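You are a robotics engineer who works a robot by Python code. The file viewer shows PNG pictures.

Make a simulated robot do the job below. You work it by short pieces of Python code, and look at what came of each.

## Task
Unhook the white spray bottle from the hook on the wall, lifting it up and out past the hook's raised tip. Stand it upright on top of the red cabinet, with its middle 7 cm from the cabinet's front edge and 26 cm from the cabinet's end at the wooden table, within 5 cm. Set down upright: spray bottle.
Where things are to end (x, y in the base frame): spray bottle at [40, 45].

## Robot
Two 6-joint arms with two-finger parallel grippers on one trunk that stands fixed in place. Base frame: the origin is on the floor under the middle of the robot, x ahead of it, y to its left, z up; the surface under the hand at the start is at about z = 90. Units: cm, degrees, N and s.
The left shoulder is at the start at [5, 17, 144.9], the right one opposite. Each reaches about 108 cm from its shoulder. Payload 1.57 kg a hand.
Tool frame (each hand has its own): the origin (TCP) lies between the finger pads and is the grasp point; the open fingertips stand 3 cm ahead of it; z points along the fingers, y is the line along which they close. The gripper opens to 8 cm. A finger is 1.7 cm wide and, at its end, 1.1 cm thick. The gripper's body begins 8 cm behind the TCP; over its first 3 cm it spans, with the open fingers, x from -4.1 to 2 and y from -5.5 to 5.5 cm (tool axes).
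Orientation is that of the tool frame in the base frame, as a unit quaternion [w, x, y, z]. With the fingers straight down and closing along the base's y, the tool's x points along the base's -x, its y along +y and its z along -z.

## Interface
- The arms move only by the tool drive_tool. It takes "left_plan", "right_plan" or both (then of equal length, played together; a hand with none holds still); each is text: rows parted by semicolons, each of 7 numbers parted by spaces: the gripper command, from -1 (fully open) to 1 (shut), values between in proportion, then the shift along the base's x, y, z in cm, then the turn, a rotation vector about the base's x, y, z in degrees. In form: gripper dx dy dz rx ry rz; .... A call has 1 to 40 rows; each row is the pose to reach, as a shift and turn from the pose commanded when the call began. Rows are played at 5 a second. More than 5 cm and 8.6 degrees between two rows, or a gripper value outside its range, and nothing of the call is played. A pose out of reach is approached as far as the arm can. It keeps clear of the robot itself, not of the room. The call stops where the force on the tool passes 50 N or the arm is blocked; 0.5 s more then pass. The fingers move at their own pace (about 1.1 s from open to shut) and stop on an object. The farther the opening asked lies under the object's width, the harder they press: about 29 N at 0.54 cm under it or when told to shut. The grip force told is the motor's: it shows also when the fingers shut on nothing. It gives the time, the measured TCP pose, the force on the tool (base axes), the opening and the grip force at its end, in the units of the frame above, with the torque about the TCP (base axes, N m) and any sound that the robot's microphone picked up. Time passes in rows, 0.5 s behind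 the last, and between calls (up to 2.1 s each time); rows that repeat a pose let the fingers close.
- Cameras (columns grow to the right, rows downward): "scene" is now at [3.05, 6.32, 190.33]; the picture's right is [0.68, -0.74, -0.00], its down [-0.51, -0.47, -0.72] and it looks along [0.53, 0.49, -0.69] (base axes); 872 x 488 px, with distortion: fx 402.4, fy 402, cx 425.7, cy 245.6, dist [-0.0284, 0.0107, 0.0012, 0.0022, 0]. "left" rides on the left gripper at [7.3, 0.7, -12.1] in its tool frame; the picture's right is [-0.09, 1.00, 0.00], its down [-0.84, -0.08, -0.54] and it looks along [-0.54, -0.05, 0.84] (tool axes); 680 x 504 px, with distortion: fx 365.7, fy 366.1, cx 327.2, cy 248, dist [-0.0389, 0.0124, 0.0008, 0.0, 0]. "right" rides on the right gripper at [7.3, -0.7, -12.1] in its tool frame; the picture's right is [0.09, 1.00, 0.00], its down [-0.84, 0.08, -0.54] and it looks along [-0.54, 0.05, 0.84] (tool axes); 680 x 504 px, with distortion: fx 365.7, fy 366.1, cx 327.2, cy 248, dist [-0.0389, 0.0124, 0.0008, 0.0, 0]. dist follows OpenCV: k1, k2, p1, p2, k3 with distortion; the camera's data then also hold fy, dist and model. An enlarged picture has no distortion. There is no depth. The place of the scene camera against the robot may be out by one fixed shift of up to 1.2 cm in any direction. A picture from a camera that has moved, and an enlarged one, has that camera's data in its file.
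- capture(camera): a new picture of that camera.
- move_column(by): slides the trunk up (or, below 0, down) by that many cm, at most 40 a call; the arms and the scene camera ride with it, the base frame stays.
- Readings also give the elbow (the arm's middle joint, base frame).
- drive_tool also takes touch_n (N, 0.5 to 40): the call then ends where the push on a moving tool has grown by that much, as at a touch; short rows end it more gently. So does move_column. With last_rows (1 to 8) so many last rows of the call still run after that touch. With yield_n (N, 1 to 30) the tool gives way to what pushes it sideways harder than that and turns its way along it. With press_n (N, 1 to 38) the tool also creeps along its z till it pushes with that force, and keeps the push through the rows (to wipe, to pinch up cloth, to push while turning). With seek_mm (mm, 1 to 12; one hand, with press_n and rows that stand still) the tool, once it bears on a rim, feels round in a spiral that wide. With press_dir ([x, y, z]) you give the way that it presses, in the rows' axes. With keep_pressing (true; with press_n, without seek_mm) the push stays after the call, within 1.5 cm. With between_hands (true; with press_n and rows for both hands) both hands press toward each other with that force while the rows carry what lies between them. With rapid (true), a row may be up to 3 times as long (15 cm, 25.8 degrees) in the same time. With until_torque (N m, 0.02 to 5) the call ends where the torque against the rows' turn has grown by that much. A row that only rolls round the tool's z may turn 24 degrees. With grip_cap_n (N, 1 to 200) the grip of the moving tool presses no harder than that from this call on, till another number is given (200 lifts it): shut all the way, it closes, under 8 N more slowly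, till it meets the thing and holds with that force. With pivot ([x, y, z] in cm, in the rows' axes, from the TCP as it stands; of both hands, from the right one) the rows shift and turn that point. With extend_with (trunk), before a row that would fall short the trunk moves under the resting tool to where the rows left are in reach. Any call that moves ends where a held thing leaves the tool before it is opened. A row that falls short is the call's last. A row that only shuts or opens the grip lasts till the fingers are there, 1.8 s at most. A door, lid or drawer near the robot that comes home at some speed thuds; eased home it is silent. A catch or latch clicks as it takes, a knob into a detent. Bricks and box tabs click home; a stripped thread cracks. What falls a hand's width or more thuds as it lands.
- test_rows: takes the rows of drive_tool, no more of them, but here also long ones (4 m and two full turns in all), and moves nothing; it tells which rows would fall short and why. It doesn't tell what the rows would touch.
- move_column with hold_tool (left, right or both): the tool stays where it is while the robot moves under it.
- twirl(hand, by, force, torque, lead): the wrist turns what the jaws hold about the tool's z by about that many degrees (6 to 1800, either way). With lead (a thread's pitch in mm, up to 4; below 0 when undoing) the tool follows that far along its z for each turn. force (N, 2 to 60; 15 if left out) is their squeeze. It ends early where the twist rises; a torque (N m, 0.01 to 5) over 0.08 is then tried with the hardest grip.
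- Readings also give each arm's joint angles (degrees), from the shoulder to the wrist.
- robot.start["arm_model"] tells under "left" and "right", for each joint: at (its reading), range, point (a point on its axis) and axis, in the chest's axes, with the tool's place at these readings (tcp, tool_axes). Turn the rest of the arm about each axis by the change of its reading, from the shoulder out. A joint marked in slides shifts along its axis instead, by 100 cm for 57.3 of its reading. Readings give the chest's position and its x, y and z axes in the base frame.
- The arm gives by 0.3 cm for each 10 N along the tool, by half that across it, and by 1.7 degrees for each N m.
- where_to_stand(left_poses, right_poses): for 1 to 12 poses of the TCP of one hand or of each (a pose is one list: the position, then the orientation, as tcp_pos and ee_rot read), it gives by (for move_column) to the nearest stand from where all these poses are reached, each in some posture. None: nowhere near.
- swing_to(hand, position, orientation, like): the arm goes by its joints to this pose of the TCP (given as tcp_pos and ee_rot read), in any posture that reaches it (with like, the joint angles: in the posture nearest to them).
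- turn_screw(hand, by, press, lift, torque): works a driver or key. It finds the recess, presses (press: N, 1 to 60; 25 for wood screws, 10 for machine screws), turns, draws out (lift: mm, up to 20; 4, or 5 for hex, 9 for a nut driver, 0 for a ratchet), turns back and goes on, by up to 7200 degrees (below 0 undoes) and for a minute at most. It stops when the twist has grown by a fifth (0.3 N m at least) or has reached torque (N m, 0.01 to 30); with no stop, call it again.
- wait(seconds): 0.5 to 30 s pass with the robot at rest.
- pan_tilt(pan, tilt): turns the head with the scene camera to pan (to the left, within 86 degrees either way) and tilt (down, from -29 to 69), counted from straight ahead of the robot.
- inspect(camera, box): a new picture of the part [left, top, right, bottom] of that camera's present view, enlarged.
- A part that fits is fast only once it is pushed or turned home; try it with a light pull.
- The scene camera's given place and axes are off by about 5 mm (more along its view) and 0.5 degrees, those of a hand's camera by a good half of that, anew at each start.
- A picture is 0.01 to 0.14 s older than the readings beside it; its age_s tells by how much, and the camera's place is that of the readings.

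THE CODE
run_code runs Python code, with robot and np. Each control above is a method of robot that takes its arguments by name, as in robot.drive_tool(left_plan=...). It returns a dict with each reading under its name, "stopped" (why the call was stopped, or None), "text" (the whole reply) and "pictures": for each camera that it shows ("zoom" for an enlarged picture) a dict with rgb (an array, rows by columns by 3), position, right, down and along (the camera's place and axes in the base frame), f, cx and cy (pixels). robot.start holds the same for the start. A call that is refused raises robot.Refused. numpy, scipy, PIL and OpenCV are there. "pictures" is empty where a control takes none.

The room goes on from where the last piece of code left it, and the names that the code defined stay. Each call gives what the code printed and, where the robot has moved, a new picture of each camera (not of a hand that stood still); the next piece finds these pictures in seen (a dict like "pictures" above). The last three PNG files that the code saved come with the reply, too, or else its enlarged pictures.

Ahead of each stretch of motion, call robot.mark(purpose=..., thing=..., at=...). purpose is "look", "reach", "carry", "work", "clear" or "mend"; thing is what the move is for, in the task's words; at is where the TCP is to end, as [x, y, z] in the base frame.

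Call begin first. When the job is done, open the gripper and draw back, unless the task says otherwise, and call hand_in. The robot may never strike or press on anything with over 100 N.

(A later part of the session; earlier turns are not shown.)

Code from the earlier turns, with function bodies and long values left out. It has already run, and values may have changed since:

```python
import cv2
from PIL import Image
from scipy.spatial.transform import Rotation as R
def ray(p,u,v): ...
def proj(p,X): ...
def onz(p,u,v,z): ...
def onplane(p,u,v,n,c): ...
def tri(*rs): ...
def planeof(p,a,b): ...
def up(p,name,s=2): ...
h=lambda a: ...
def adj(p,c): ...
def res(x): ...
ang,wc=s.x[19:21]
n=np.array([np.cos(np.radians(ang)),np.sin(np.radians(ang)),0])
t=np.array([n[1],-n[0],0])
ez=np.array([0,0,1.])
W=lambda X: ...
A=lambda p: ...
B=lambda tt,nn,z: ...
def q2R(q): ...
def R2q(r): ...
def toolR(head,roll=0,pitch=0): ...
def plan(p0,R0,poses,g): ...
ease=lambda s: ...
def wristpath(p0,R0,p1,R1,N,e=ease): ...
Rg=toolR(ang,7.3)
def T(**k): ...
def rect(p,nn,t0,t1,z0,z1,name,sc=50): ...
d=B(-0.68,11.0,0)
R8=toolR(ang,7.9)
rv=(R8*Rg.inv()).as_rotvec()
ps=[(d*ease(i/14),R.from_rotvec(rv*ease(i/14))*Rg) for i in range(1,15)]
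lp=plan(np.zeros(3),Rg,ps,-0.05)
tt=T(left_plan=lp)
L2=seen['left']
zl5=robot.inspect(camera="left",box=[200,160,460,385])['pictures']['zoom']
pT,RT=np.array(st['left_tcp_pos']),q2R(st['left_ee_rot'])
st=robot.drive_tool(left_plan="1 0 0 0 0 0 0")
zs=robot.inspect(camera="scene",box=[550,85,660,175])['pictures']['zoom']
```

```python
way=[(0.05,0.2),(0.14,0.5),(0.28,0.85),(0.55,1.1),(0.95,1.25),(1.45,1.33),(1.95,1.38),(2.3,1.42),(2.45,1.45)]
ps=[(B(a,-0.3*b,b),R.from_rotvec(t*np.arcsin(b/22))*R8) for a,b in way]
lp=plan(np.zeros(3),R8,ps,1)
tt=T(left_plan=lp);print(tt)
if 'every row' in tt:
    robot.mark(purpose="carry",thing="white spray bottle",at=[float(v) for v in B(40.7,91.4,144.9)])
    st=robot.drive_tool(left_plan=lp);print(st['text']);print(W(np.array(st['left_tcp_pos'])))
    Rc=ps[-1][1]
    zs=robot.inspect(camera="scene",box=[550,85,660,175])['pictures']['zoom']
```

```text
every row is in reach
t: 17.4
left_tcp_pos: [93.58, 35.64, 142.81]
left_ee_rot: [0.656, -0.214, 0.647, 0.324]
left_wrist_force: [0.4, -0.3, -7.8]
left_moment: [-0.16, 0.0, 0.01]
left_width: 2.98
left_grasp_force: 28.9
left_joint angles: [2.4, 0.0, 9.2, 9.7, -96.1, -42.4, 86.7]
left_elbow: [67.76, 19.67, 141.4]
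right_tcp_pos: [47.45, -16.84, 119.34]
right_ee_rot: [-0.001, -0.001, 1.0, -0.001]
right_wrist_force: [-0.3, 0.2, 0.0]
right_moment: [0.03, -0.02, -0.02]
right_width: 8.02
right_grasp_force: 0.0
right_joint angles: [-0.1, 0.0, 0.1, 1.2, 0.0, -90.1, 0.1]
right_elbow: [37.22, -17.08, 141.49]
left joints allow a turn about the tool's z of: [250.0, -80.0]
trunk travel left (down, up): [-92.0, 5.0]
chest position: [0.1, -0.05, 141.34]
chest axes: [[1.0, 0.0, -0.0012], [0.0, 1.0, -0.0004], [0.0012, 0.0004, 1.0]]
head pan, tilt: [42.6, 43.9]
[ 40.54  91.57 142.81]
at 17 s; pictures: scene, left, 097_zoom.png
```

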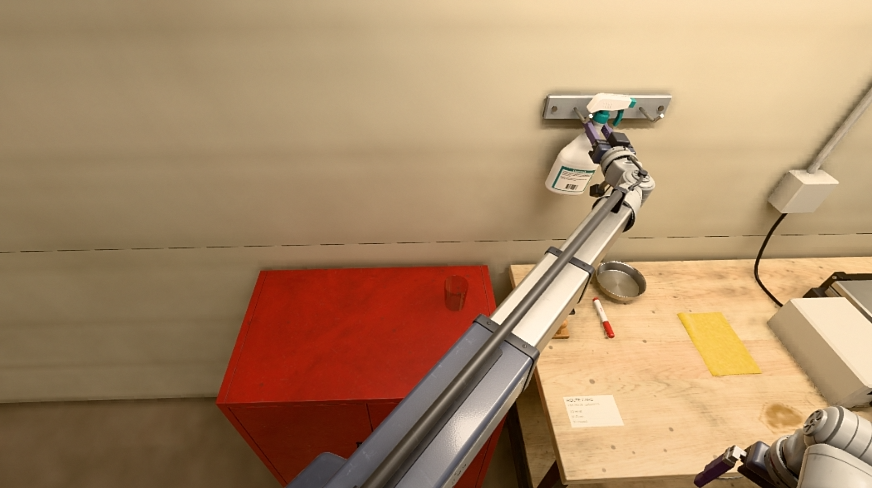

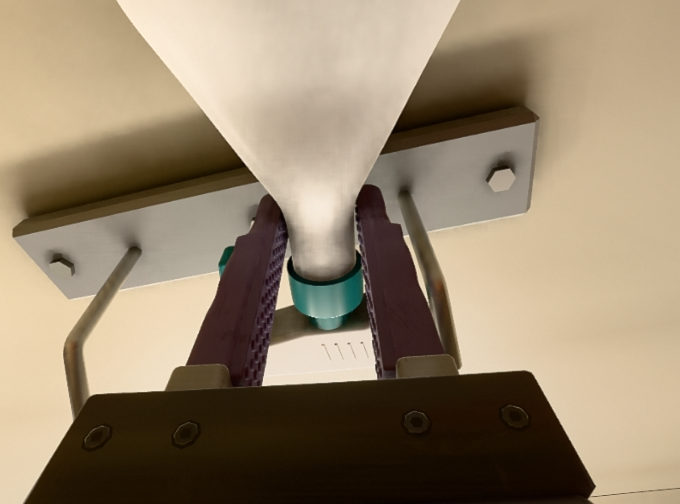

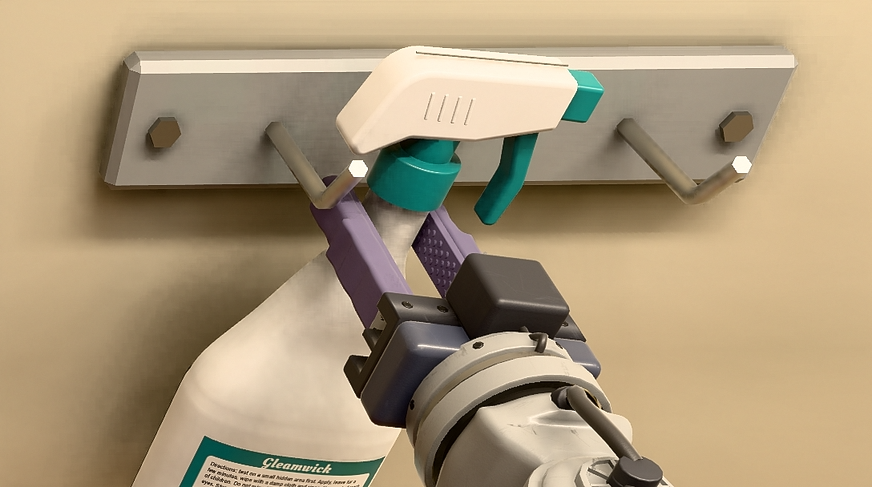

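```python
st=robot.move_column(by=2.1,touch_n=6);print(st['text']);print(W(np.array(st['left_tcp_pos'])))
zs=robot.inspect(camera="scene",box=[550,85,660,175])['pictures']['zoom']
```

```text
t: 19.3
left_tcp_pos: [93.66, 35.68, 144.81]
left_ee_rot: [0.657, -0.215, 0.646, 0.324]
left_wrist_force: [0.8, -0.9, -7.8]
left_moment: [-0.14, 0.02, -0.02]
left_width: 2.98
left_grasp_force: 28.4
left_joint angles: [2.4, 0.0, 9.2, 9.7, -96.3, -42.4, 86.9]
left_elbow: [68.04, 19.63, 143.58]
right_tcp_pos: [47.36, -16.89, 121.26]
right_ee_rot: [-0.001, -0.001, 1.0, -0.001]
right_wrist_force: [0.8, 0.5, 0.4]
right_moment: [-0.02, 0.01, -0.01]
right_width: 8.02
right_grasp_force: 0.0
right_joint angles: [0.0, 0.0, 0.1, 1.2, 0.0, -90.1, 0.0]
right_elbow: [37.24, -17.14, 143.81]
trunk travel left (down, up): [-94.1, 2.9]
chest position: [0.23, 0.05, 143.46]
chest axes: [[1.0, 0.0, -0.0013], [0.0, 1.0, -0.0004], [0.0013, 0.0004, 1.0]]
head pan, tilt: [42.6, 43.9]
[ 40.56  91.65 144.81]
at 19 s; pictures: scene, right, left, 100_zoom.png
```

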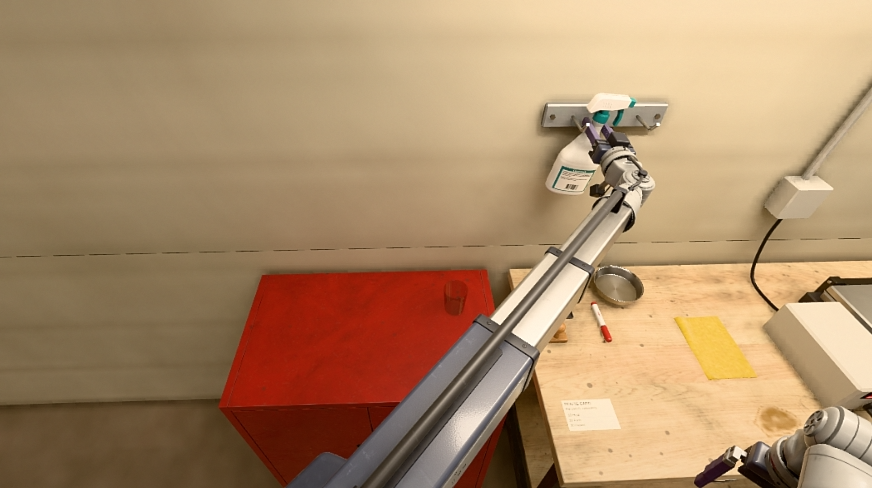

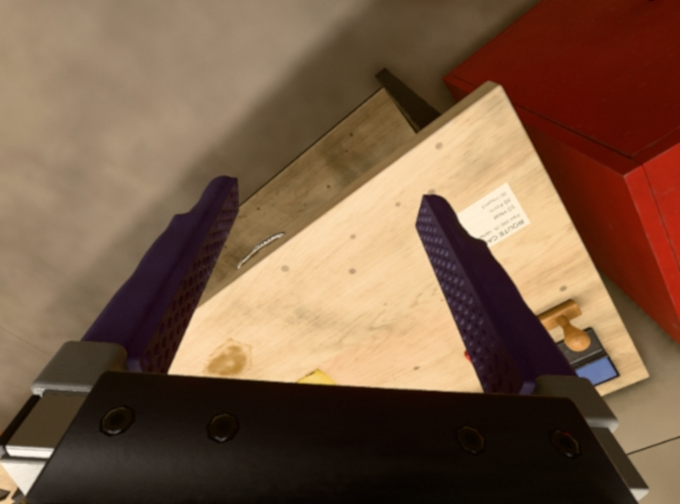

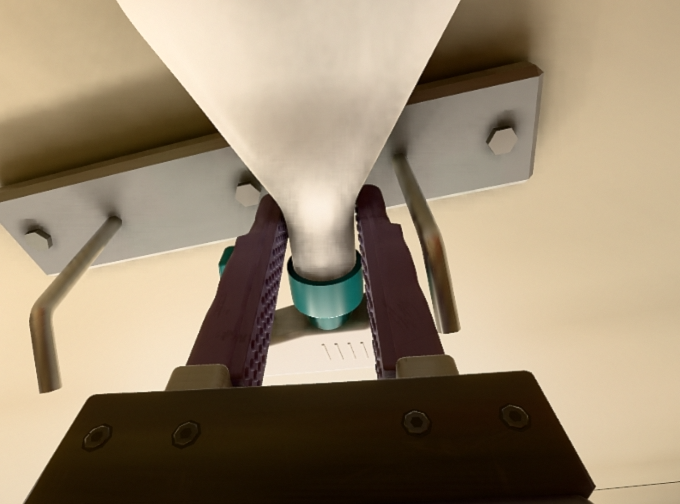

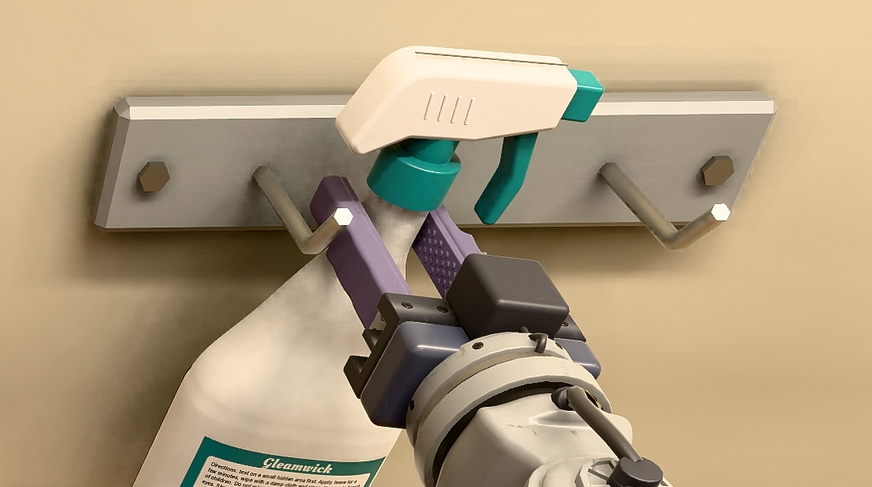

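```python
p0=np.array(st['left_tcp_pos']);R0=Rc
HD=106;R1=toolR(HD,1.4)
w0=p0-22*R0.apply(ez)
tgt=np.array([40,45,w0[2]])+0.2*n
p1=tgt-0.5*R1.apply(ez);w1=p1-22*R1.apply(ez)
wa=w0-9*n;wc_=B(w0@t,w1@n+1.5,w0[2]);rv=(R1*R0.inv()).as_rotvec()
dense=[(w0+(wa-w0)*u,0.) for u in np.linspace(0,1,60)[:-1]]
dense+=[((1-u)**2*wa+2*u*(1-u)*wc_+u*u*w1,ease(u)) for u in np.linspace(0,1,300)]
dp=[(w+22*(R.from_rotvec(rv*a)*R0).apply(ez),R.from_rotvec(rv*a)*R0) for w,a in dense]
sl=np.r_[0,np.cumsum([np.linalg.norm(dp[i+1][0]-dp[i][0]) for i in range(len(dp)-1)])]
N=30
ps=[dp[min(len(dp)-1,int(np.searchsorted(sl,sl[-1]*ease(i/N)-1e-9)))] for i in range(1,N+1)]
print(np.array([W(p) for p,_ in ps])[::2],ps[-1][0])
lp=plan(p0,R0,ps,1)
tt=T(left_plan=lp);print(tt)
if 'every row' in tt:
    robot.mark(purpose="carry",thing="white spray bottle",at=[float(p1[0]),float(p1[1]),110.0])
    st=robot.drive_tool(left_plan=lp);print(st['text']);print(W(np.array(st['left_tcp_pos'])))
    Rc=R1
```

```text
[[ 40.56  91.35 144.81]
 [ 40.56  89.97 144.81]
 [ 40.56  87.23 144.81]
 [ 40.56  83.41 144.81]
 [ 38.3   79.68 144.8 ]
 [ 33.69  77.16 144.75]
 [ 28.63  74.7  144.62]
 [ 23.27  71.97 144.43]
 [ 18.26  69.24 144.2 ]
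 [ 13.26  66.44 143.95]
 [  8.58  63.92 143.71]
 [  4.38  61.99 143.53]
 [  0.8   60.76 143.41]
 [ -1.89  60.2  143.37]
 [ -3.22  60.06 143.36]] [ 40.28  44.66 143.36]
every row is in reach
t: 26.2
left_tcp_pos: [40.14, 44.57, 143.6]
left_ee_rot: [0.42, -0.558, 0.431, 0.571]
left_wrist_force: [1.0, 0.6, -9.0]
left_moment: [-0.05, -0.06, -0.03]
left_width: 2.97
left_grasp_force: 28.9
left_joint angles: [8.7, 0.0, 0.3, 0.7, -90.3, -97.4, 88.7]
left_elbow: [36.43, 21.96, 143.74]
right_tcp_pos: [47.47, -16.97, 121.45]
right_ee_rot: [-0.001, -0.001, 1.0, -0.001]
right_wrist_force: [0.0, 1.0, 1.6]
right_moment: [-0.03, -0.06, 0.0]
right_width: 8.02
right_grasp_force: 0.1
right_joint angles: [-0.1, 0.0, 0.1, 1.2, 0.0, -90.1, 0.1]
right_elbow: [37.12, -16.8, 143.82]
left joints allow a turn about the tool's z of: [260.0, -80.0]
trunk travel left (down, up): [-94.1, 2.9]
chest position: [0.0, 0.09, 143.52]
chest axes: [[1.0, 0.0, -0.0004], [0.0, 1.0, -0.0005], [0.0004, 0.0005, 1.0]]
head pan, tilt: [42.6, 43.9]
[ -3.42  59.88 143.6 ]
at 26 s; pictures: scene, left
```

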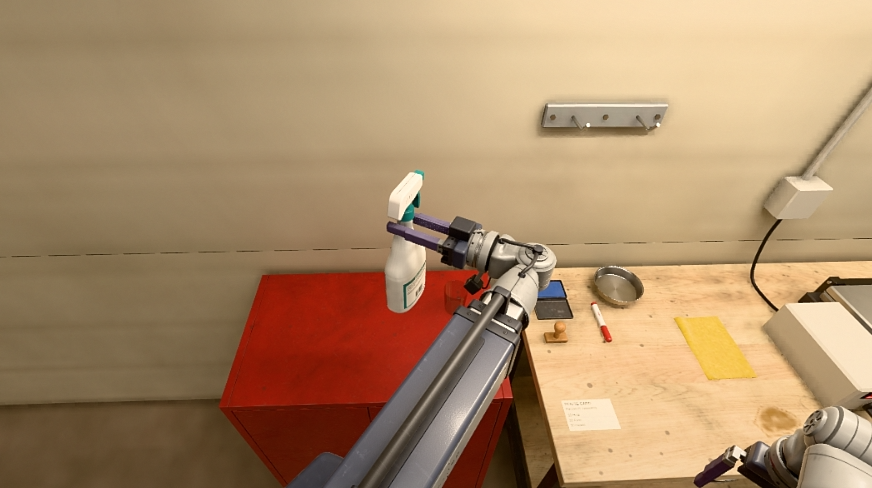

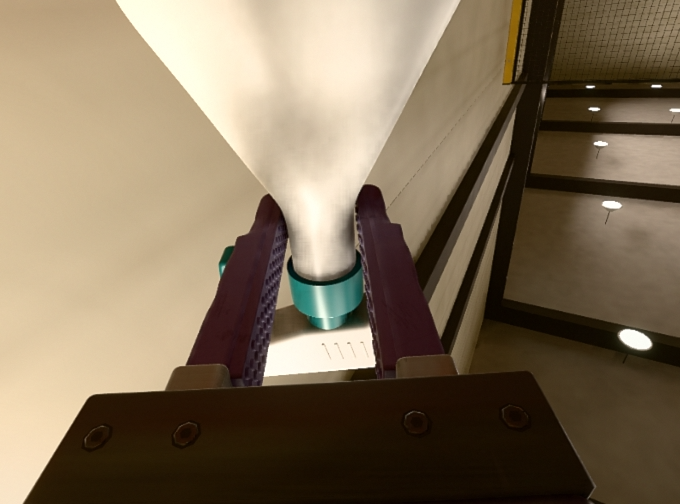

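```python
zs=robot.inspect(camera="scene",box=[330,160,490,325])['pictures']['zoom']
pT,RT=np.array(st['left_tcp_pos']),q2R(st['left_ee_rot'])
c=pT+0.5*RT.apply(ez)
def overlay(zs,c,hh,name):
    im=cv2.resize(zs['rgb'],None,fx=2,fy=2,interpolation=cv2.INTER_CUBIC)
    ya=np.array([np.cos(np.radians(HD+94)),np.sin(np.radians(HD+94)),0]);za_=np.cross(ya,ez)
    def line(P,col):
        cv2.polylines(im,[np.round(proj(A(zs),np.array(P))*2+.5).astype(np.int32)],False,col,1)
    line([c+9*ez,c-hh*ez],(0,0,255))
    for dz in (9,hh):
        line([c-dz*ez+5*np.cos(a)*ya+3.3*np.sin(a)*za_ for a in np.linspace(0,6.29,50)],(0,0,255))
    line([c+1.5*ez+1.65*np.cos(a)*ya+1.65*np.sin(a)*za_ for a in np.linspace(0,6.29,50)],(255,0,0))
    Image.fromarray(im[:,450:1350]).save(name)
overlay(zs,c,19.1,'ov.png')
print(W(onz(A(seen['scene']),512,398,90.3)))
```

```text
[22.26 53.1  90.3 ]
at 26 s; pictures: ov.png
```

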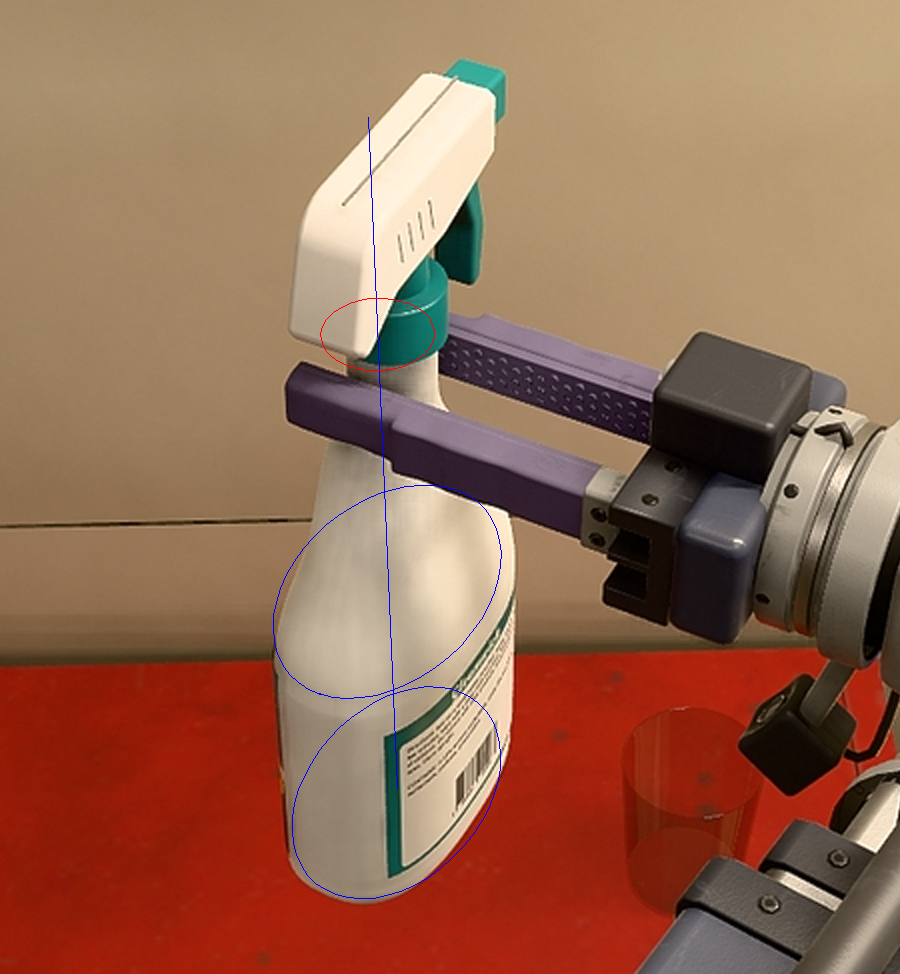

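```python
st=robot.move_column(by=-31.5);print(st['stopped'],st['left_tcp_pos'],st['left_wrist_force'],st['right_wrist_force'])
if not st['stopped'] and st['left_wrist_force'][2]<-5:
    st=robot.move_column(by=-4.0,touch_n=4);print(st['text'])
zs=robot.inspect(camera="scene",box=[310,160,560,360])['pictures']['zoom']
```

```text
None [40.13, 44.44, 112.12] [-0.7, -0.7, -8.7] [-0.4, 0.2, -0.5]
t: 32.7
left_tcp_pos: [40.21, 44.62, 109.26]
left_ee_rot: [0.421, -0.557, 0.43, 0.572]
left_wrist_force: [0.7, 0.5, -8.3]
left_moment: [-0.07, -0.04, 0.0]
left_width: 2.97
left_grasp_force: 28.6
left_joint angles: [8.8, 0.0, 0.3, 0.7, -90.5, -97.3, 88.6]
left_elbow: [36.71, 21.88, 109.34]
right_tcp_pos: [47.35, -16.77, 87.16]
right_ee_rot: [-0.001, -0.001, 1.0, -0.001]
right_wrist_force: [-0.9, -0.3, 0.0]
right_moment: [0.01, 0.0, -0.02]
right_width: 8.02
right_grasp_force: 0.0
right_joint angles: [-0.1, 0.0, 0.1, 1.2, 0.0, -90.1, 0.1]
right_elbow: [36.88, -17.1, 109.29]
trunk travel left (down, up): [-59.7, 37.3]
chest position: [0.09, 0.08, 109.04]
chest axes: [[1.0, 0.0, -0.0004], [0.0, 1.0, -0.0005], [0.0004, 0.0005, 1.0]]
head pan, tilt: [42.6, 43.9]
stopped: the force on the tool changed by as much as was asked; the commanded pose is now the measured one
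at 33 s; pictures: scene, right, left, 108_zoom.png
```

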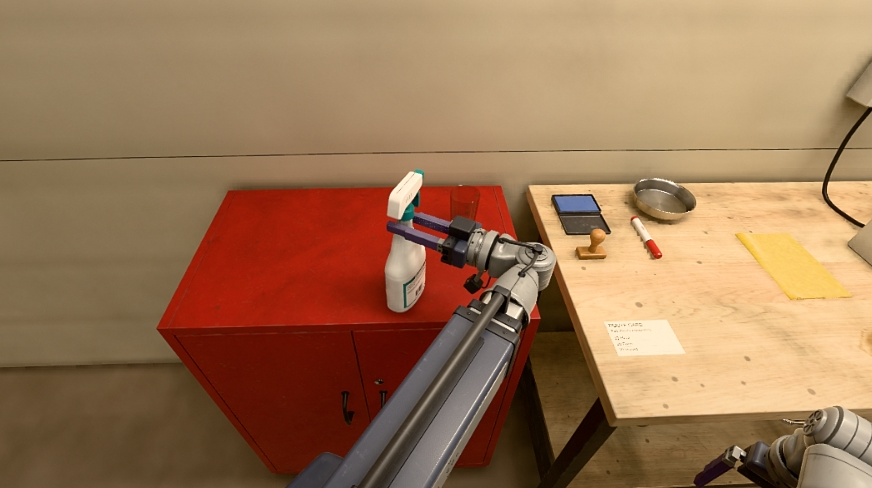

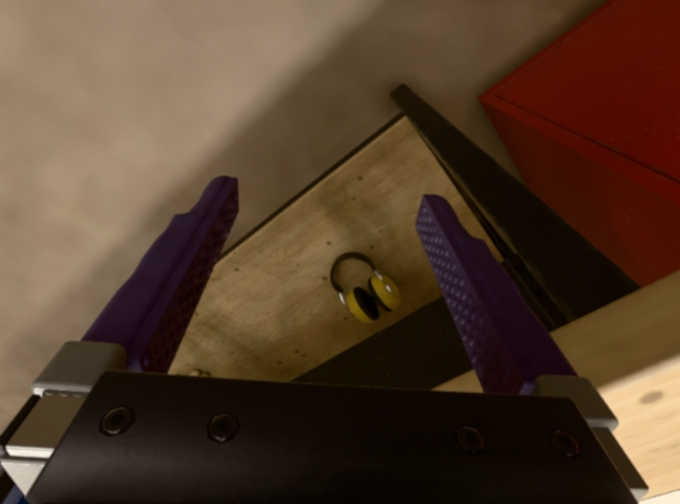

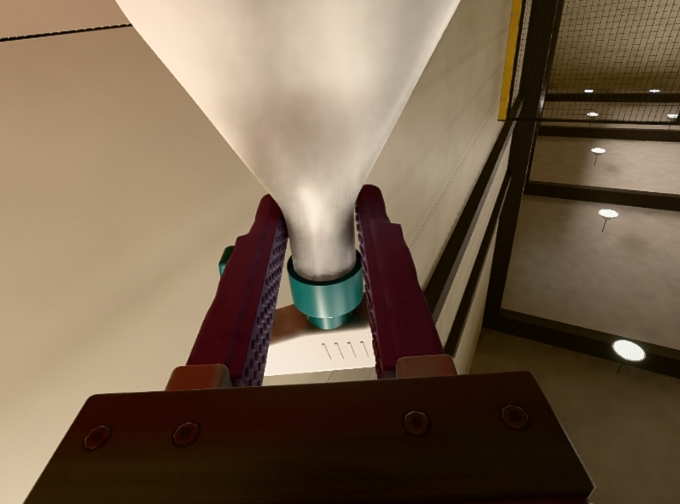

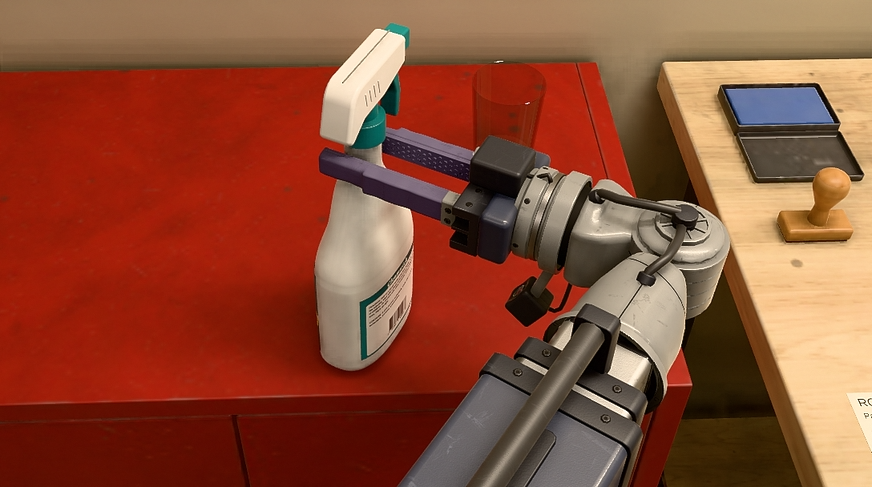

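```python
st=robot.move_column(by=-0.2);print(st['text'])
```

```text
t: 33.3
left_tcp_pos: [40.12, 44.52, 109.18]
left_ee_rot: [0.424, -0.558, 0.427, 0.572]
left_wrist_force: [-0.9, -1.3, 1.5]
left_moment: [0.03, -0.21, 0.0]
left_width: 2.97
left_grasp_force: 29.4
left_joint angles: [8.7, 0.0, 0.3, 0.7, -90.7, -97.4, 89.0]
left_elbow: [36.36, 21.52, 109.21]
right_tcp_pos: [47.38, -16.86, 86.89]
right_ee_rot: [0.0, -0.001, 1.0, -0.001]
right_wrist_force: [0.0, 0.5, -0.3]
right_moment: [0.02, 0.0, -0.01]
right_width: 8.02
right_grasp_force: 0.2
right_joint angles: [-0.1, 0.0, 0.1, 1.2, 0.0, -90.1, 0.1]
right_elbow: [37.18, -17.3, 109.01]
trunk travel left (down, up): [-59.5, 37.5]
chest position: [0.05, -0.04, 108.91]
chest axes: [[1.0, 0.0, 0.0002], [0.0, 1.0, 0.0001], [-0.0002, -0.0001, 1.0]]
head pan, tilt: [42.6, 43.9]
at 33 s; pictures: scene, left
```

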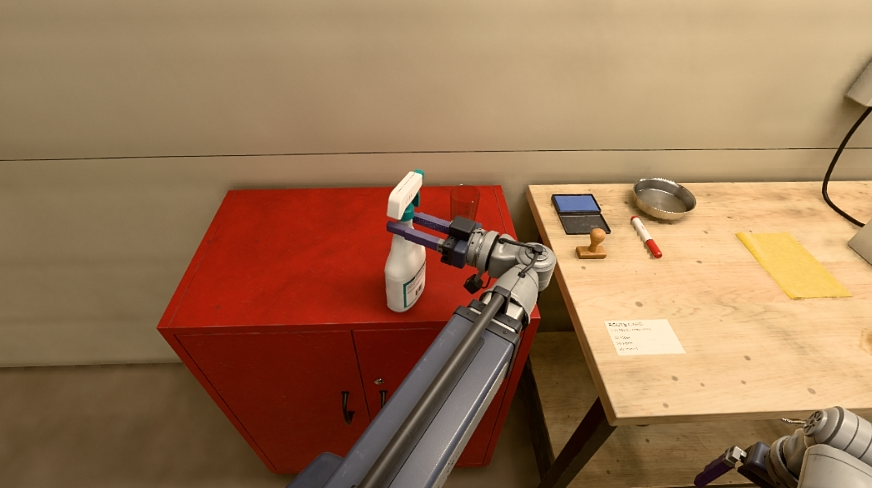

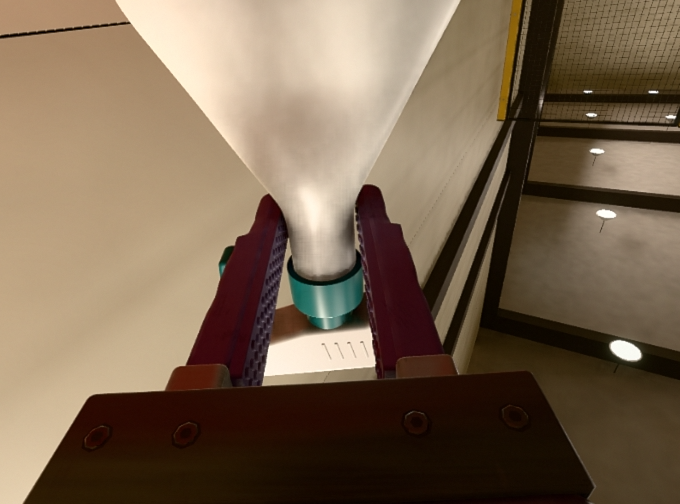

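```python
p0=np.array(st['left_tcp_pos']);R0=R1
zt=R0.apply(ez);N=14;ps=[];gs=[]
for i in range(1,N+1):
    dd=15*ease(i/N);u=max(0,(dd-6)/9)
    ps.append((p0-dd*zt,R.from_rotvec(-ez*np.radians(8)*ease(u))*R0));gs.append(-0.05 if dd<7 else -1)
robot.mark(purpose="clear",thing="white spray bottle",at=[float(v) for v in ps[-1][0]])
st=robot.drive_tool(left_plan="-0.05 0 0 0 0 0 0");print(st['text'])
lp=plan(p0,R0,ps,gs);print(T(left_plan=lp))
zs=robot.inspect(camera="scene",box=[330,160,490,325])['pictures']['zoom']
```

```text
t: 34.9
left_tcp_pos: [40.14, 44.55, 109.2]
left_ee_rot: [0.423, -0.559, 0.425, 0.573]
left_wrist_force: [0.2, 0.4, 0.4]
left_mean force: [-0.39, -0.31, -0.72]
left_moment: [0.01, -0.01, 0.04]
left_width: 4.16
left_grasp_force: 0.1
left_joint angles: [8.8, 0.0, 0.3, 0.7, -90.8, -97.3, 89.0]
left_elbow: [36.36, 21.52, 109.21]
right_tcp_pos: [47.4, -16.83, 86.87]
right_ee_rot: [-0.001, -0.001, 1.0, -0.001]
right_wrist_force: [0.3, -0.4, -0.2]
right_mean force: [0.05, 0.3, -0.01]
right_moment: [0.01, 0.0, -0.03]
right_width: 8.02
right_grasp_force: 0.1
right_joint angles: [-0.1, 0.0, 0.1, 1.2, 0.0, -90.1, 0.1]
right_elbow: [37.18, -17.3, 109.01]
left joints allow a turn about the tool's z of: [260.0, -80.0]
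trunk travel left (down, up): [-59.5, 37.5]
chest position: [0.08, -0.01, 108.9]
chest axes: [[1.0, 0.0, 0.0], [0.0, 1.0, -0.0001], [0.0, 0.0001, 1.0]]
head pan, tilt: [42.6, 43.9]
every row is in reach
at 35 s; pictures: scene, left, 114_zoom.png
```

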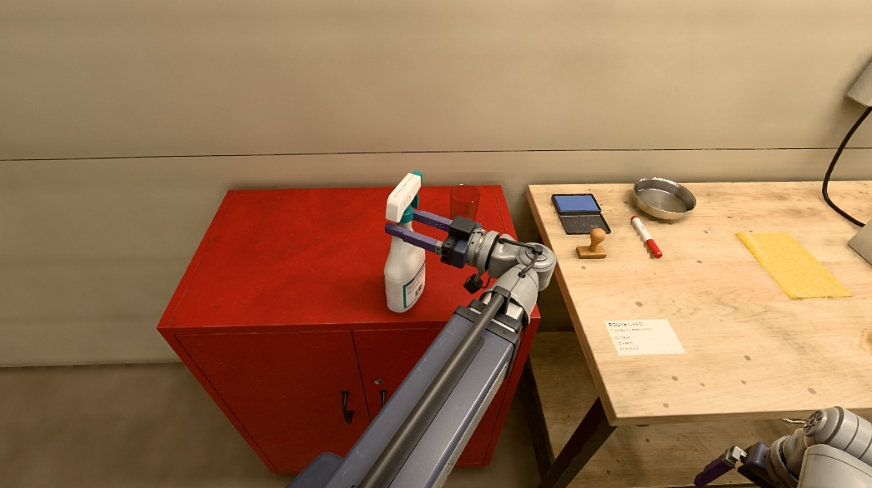

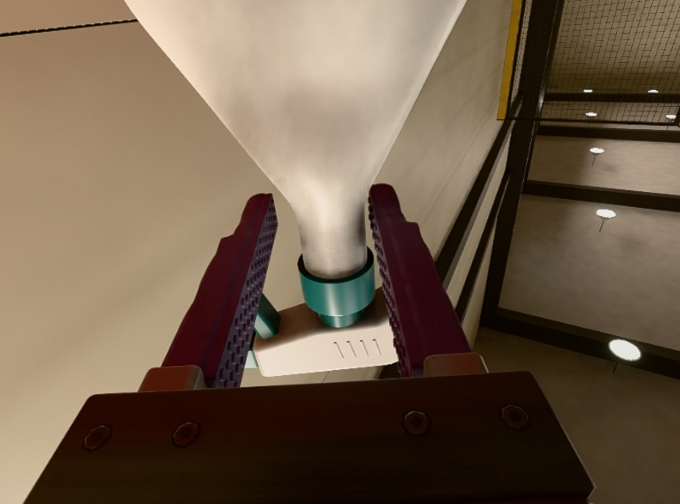

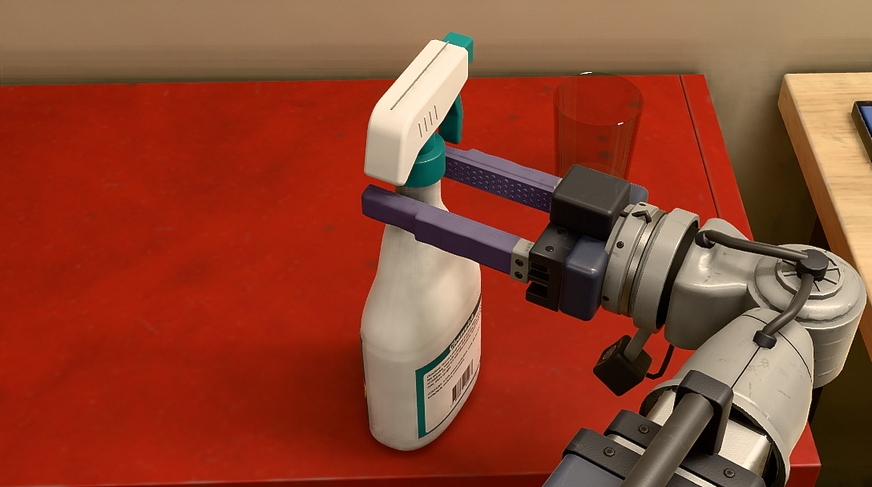

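```python
yt=R0.apply([0,1,0]);yt[2]=0
ps2=[(p+0.25*yt*min(1,(i+1)/2),r_) for i,(p,r_) in enumerate(ps)]
lp=plan(p0,R0,ps2,gs);tt=T(left_plan=lp);print(tt)
if 'every row' in tt:
    st=robot.drive_tool(left_plan=lp);print(st['text'])
zs=robot.inspect(camera="scene",box=[310,160,560,360])['pictures']['zoom']
overlay(zs,np.array([40,45,109.2]),19.0,'ov.png')
```

```text
every row is in reach
t: 38.7
left_tcp_pos: [43.88, 29.98, 109.04]
left_ee_rot: [0.458, -0.527, 0.468, 0.542]
left_wrist_force: [0.0, -0.5, 0.3]
left_moment: [0.02, 0.0, 0.0]
left_width: 7.96
left_grasp_force: 0.1
left_joint angles: [-11.7, 0.0, 0.6, 1.0, -90.4, -109.8, 88.5]
left_elbow: [37.03, 10.07, 109.16]
right_tcp_pos: [47.4, -16.85, 86.87]
right_ee_rot: [-0.001, -0.001, 1.0, -0.001]
right_wrist_force: [-0.9, 0.4, 0.4]
right_moment: [0.0, -0.01, 0.0]
right_width: 8.02
right_grasp_force: 0.0
right_joint angles: [-0.1, 0.0, 0.1, 1.2, 0.0, -90.1, 0.1]
right_elbow: [37.18, -17.3, 109.01]
left joints allow a turn about the tool's z of: [260.0, -80.0]
trunk travel left (down, up): [-59.5, 37.5]
chest position: [0.08, -0.04, 108.9]
chest axes: [[1.0, 0.0, 0.0], [0.0, 1.0, 0.0], [0.0, 0.0, 1.0]]
head pan, tilt: [42.6, 43.9]
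at 39 s; pictures: scene, left, ov.png
```

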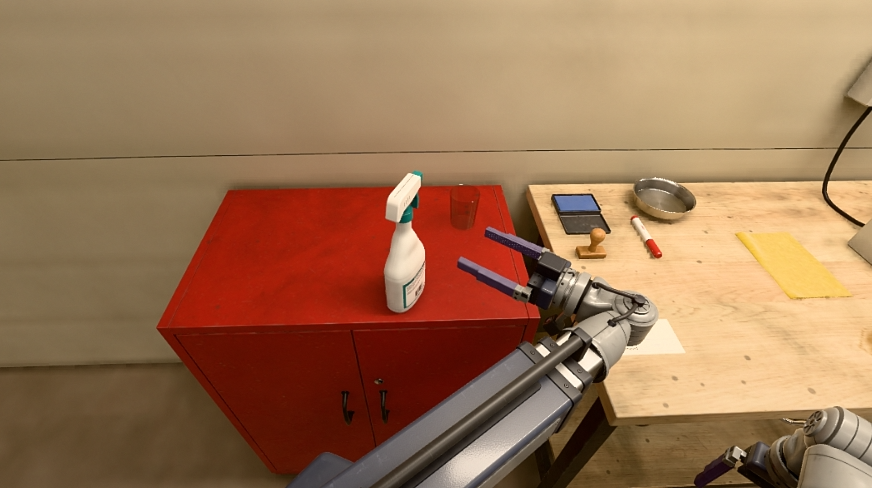

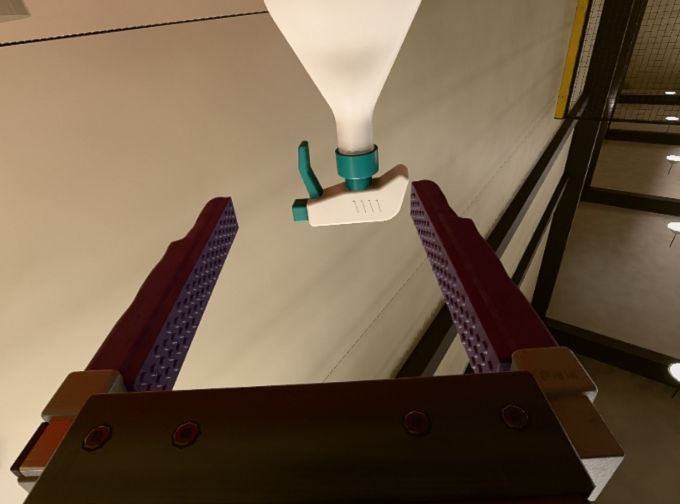

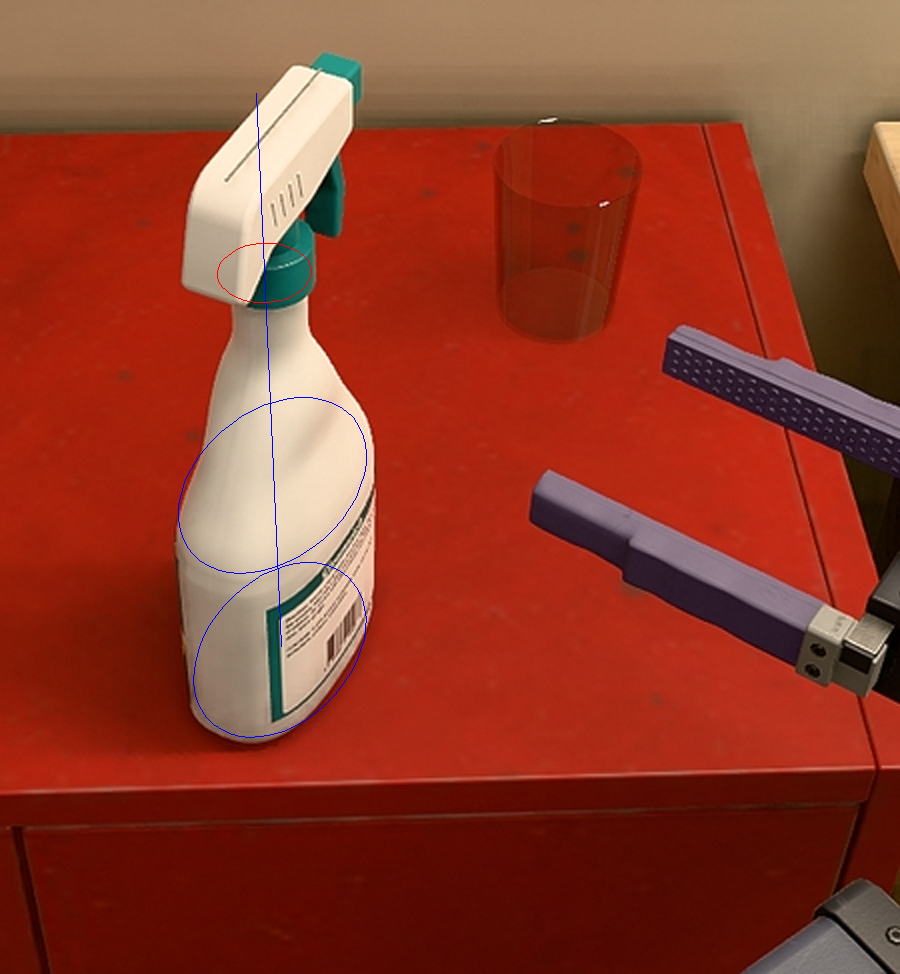

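Request:
hand_in()

```text
Handed in.
```

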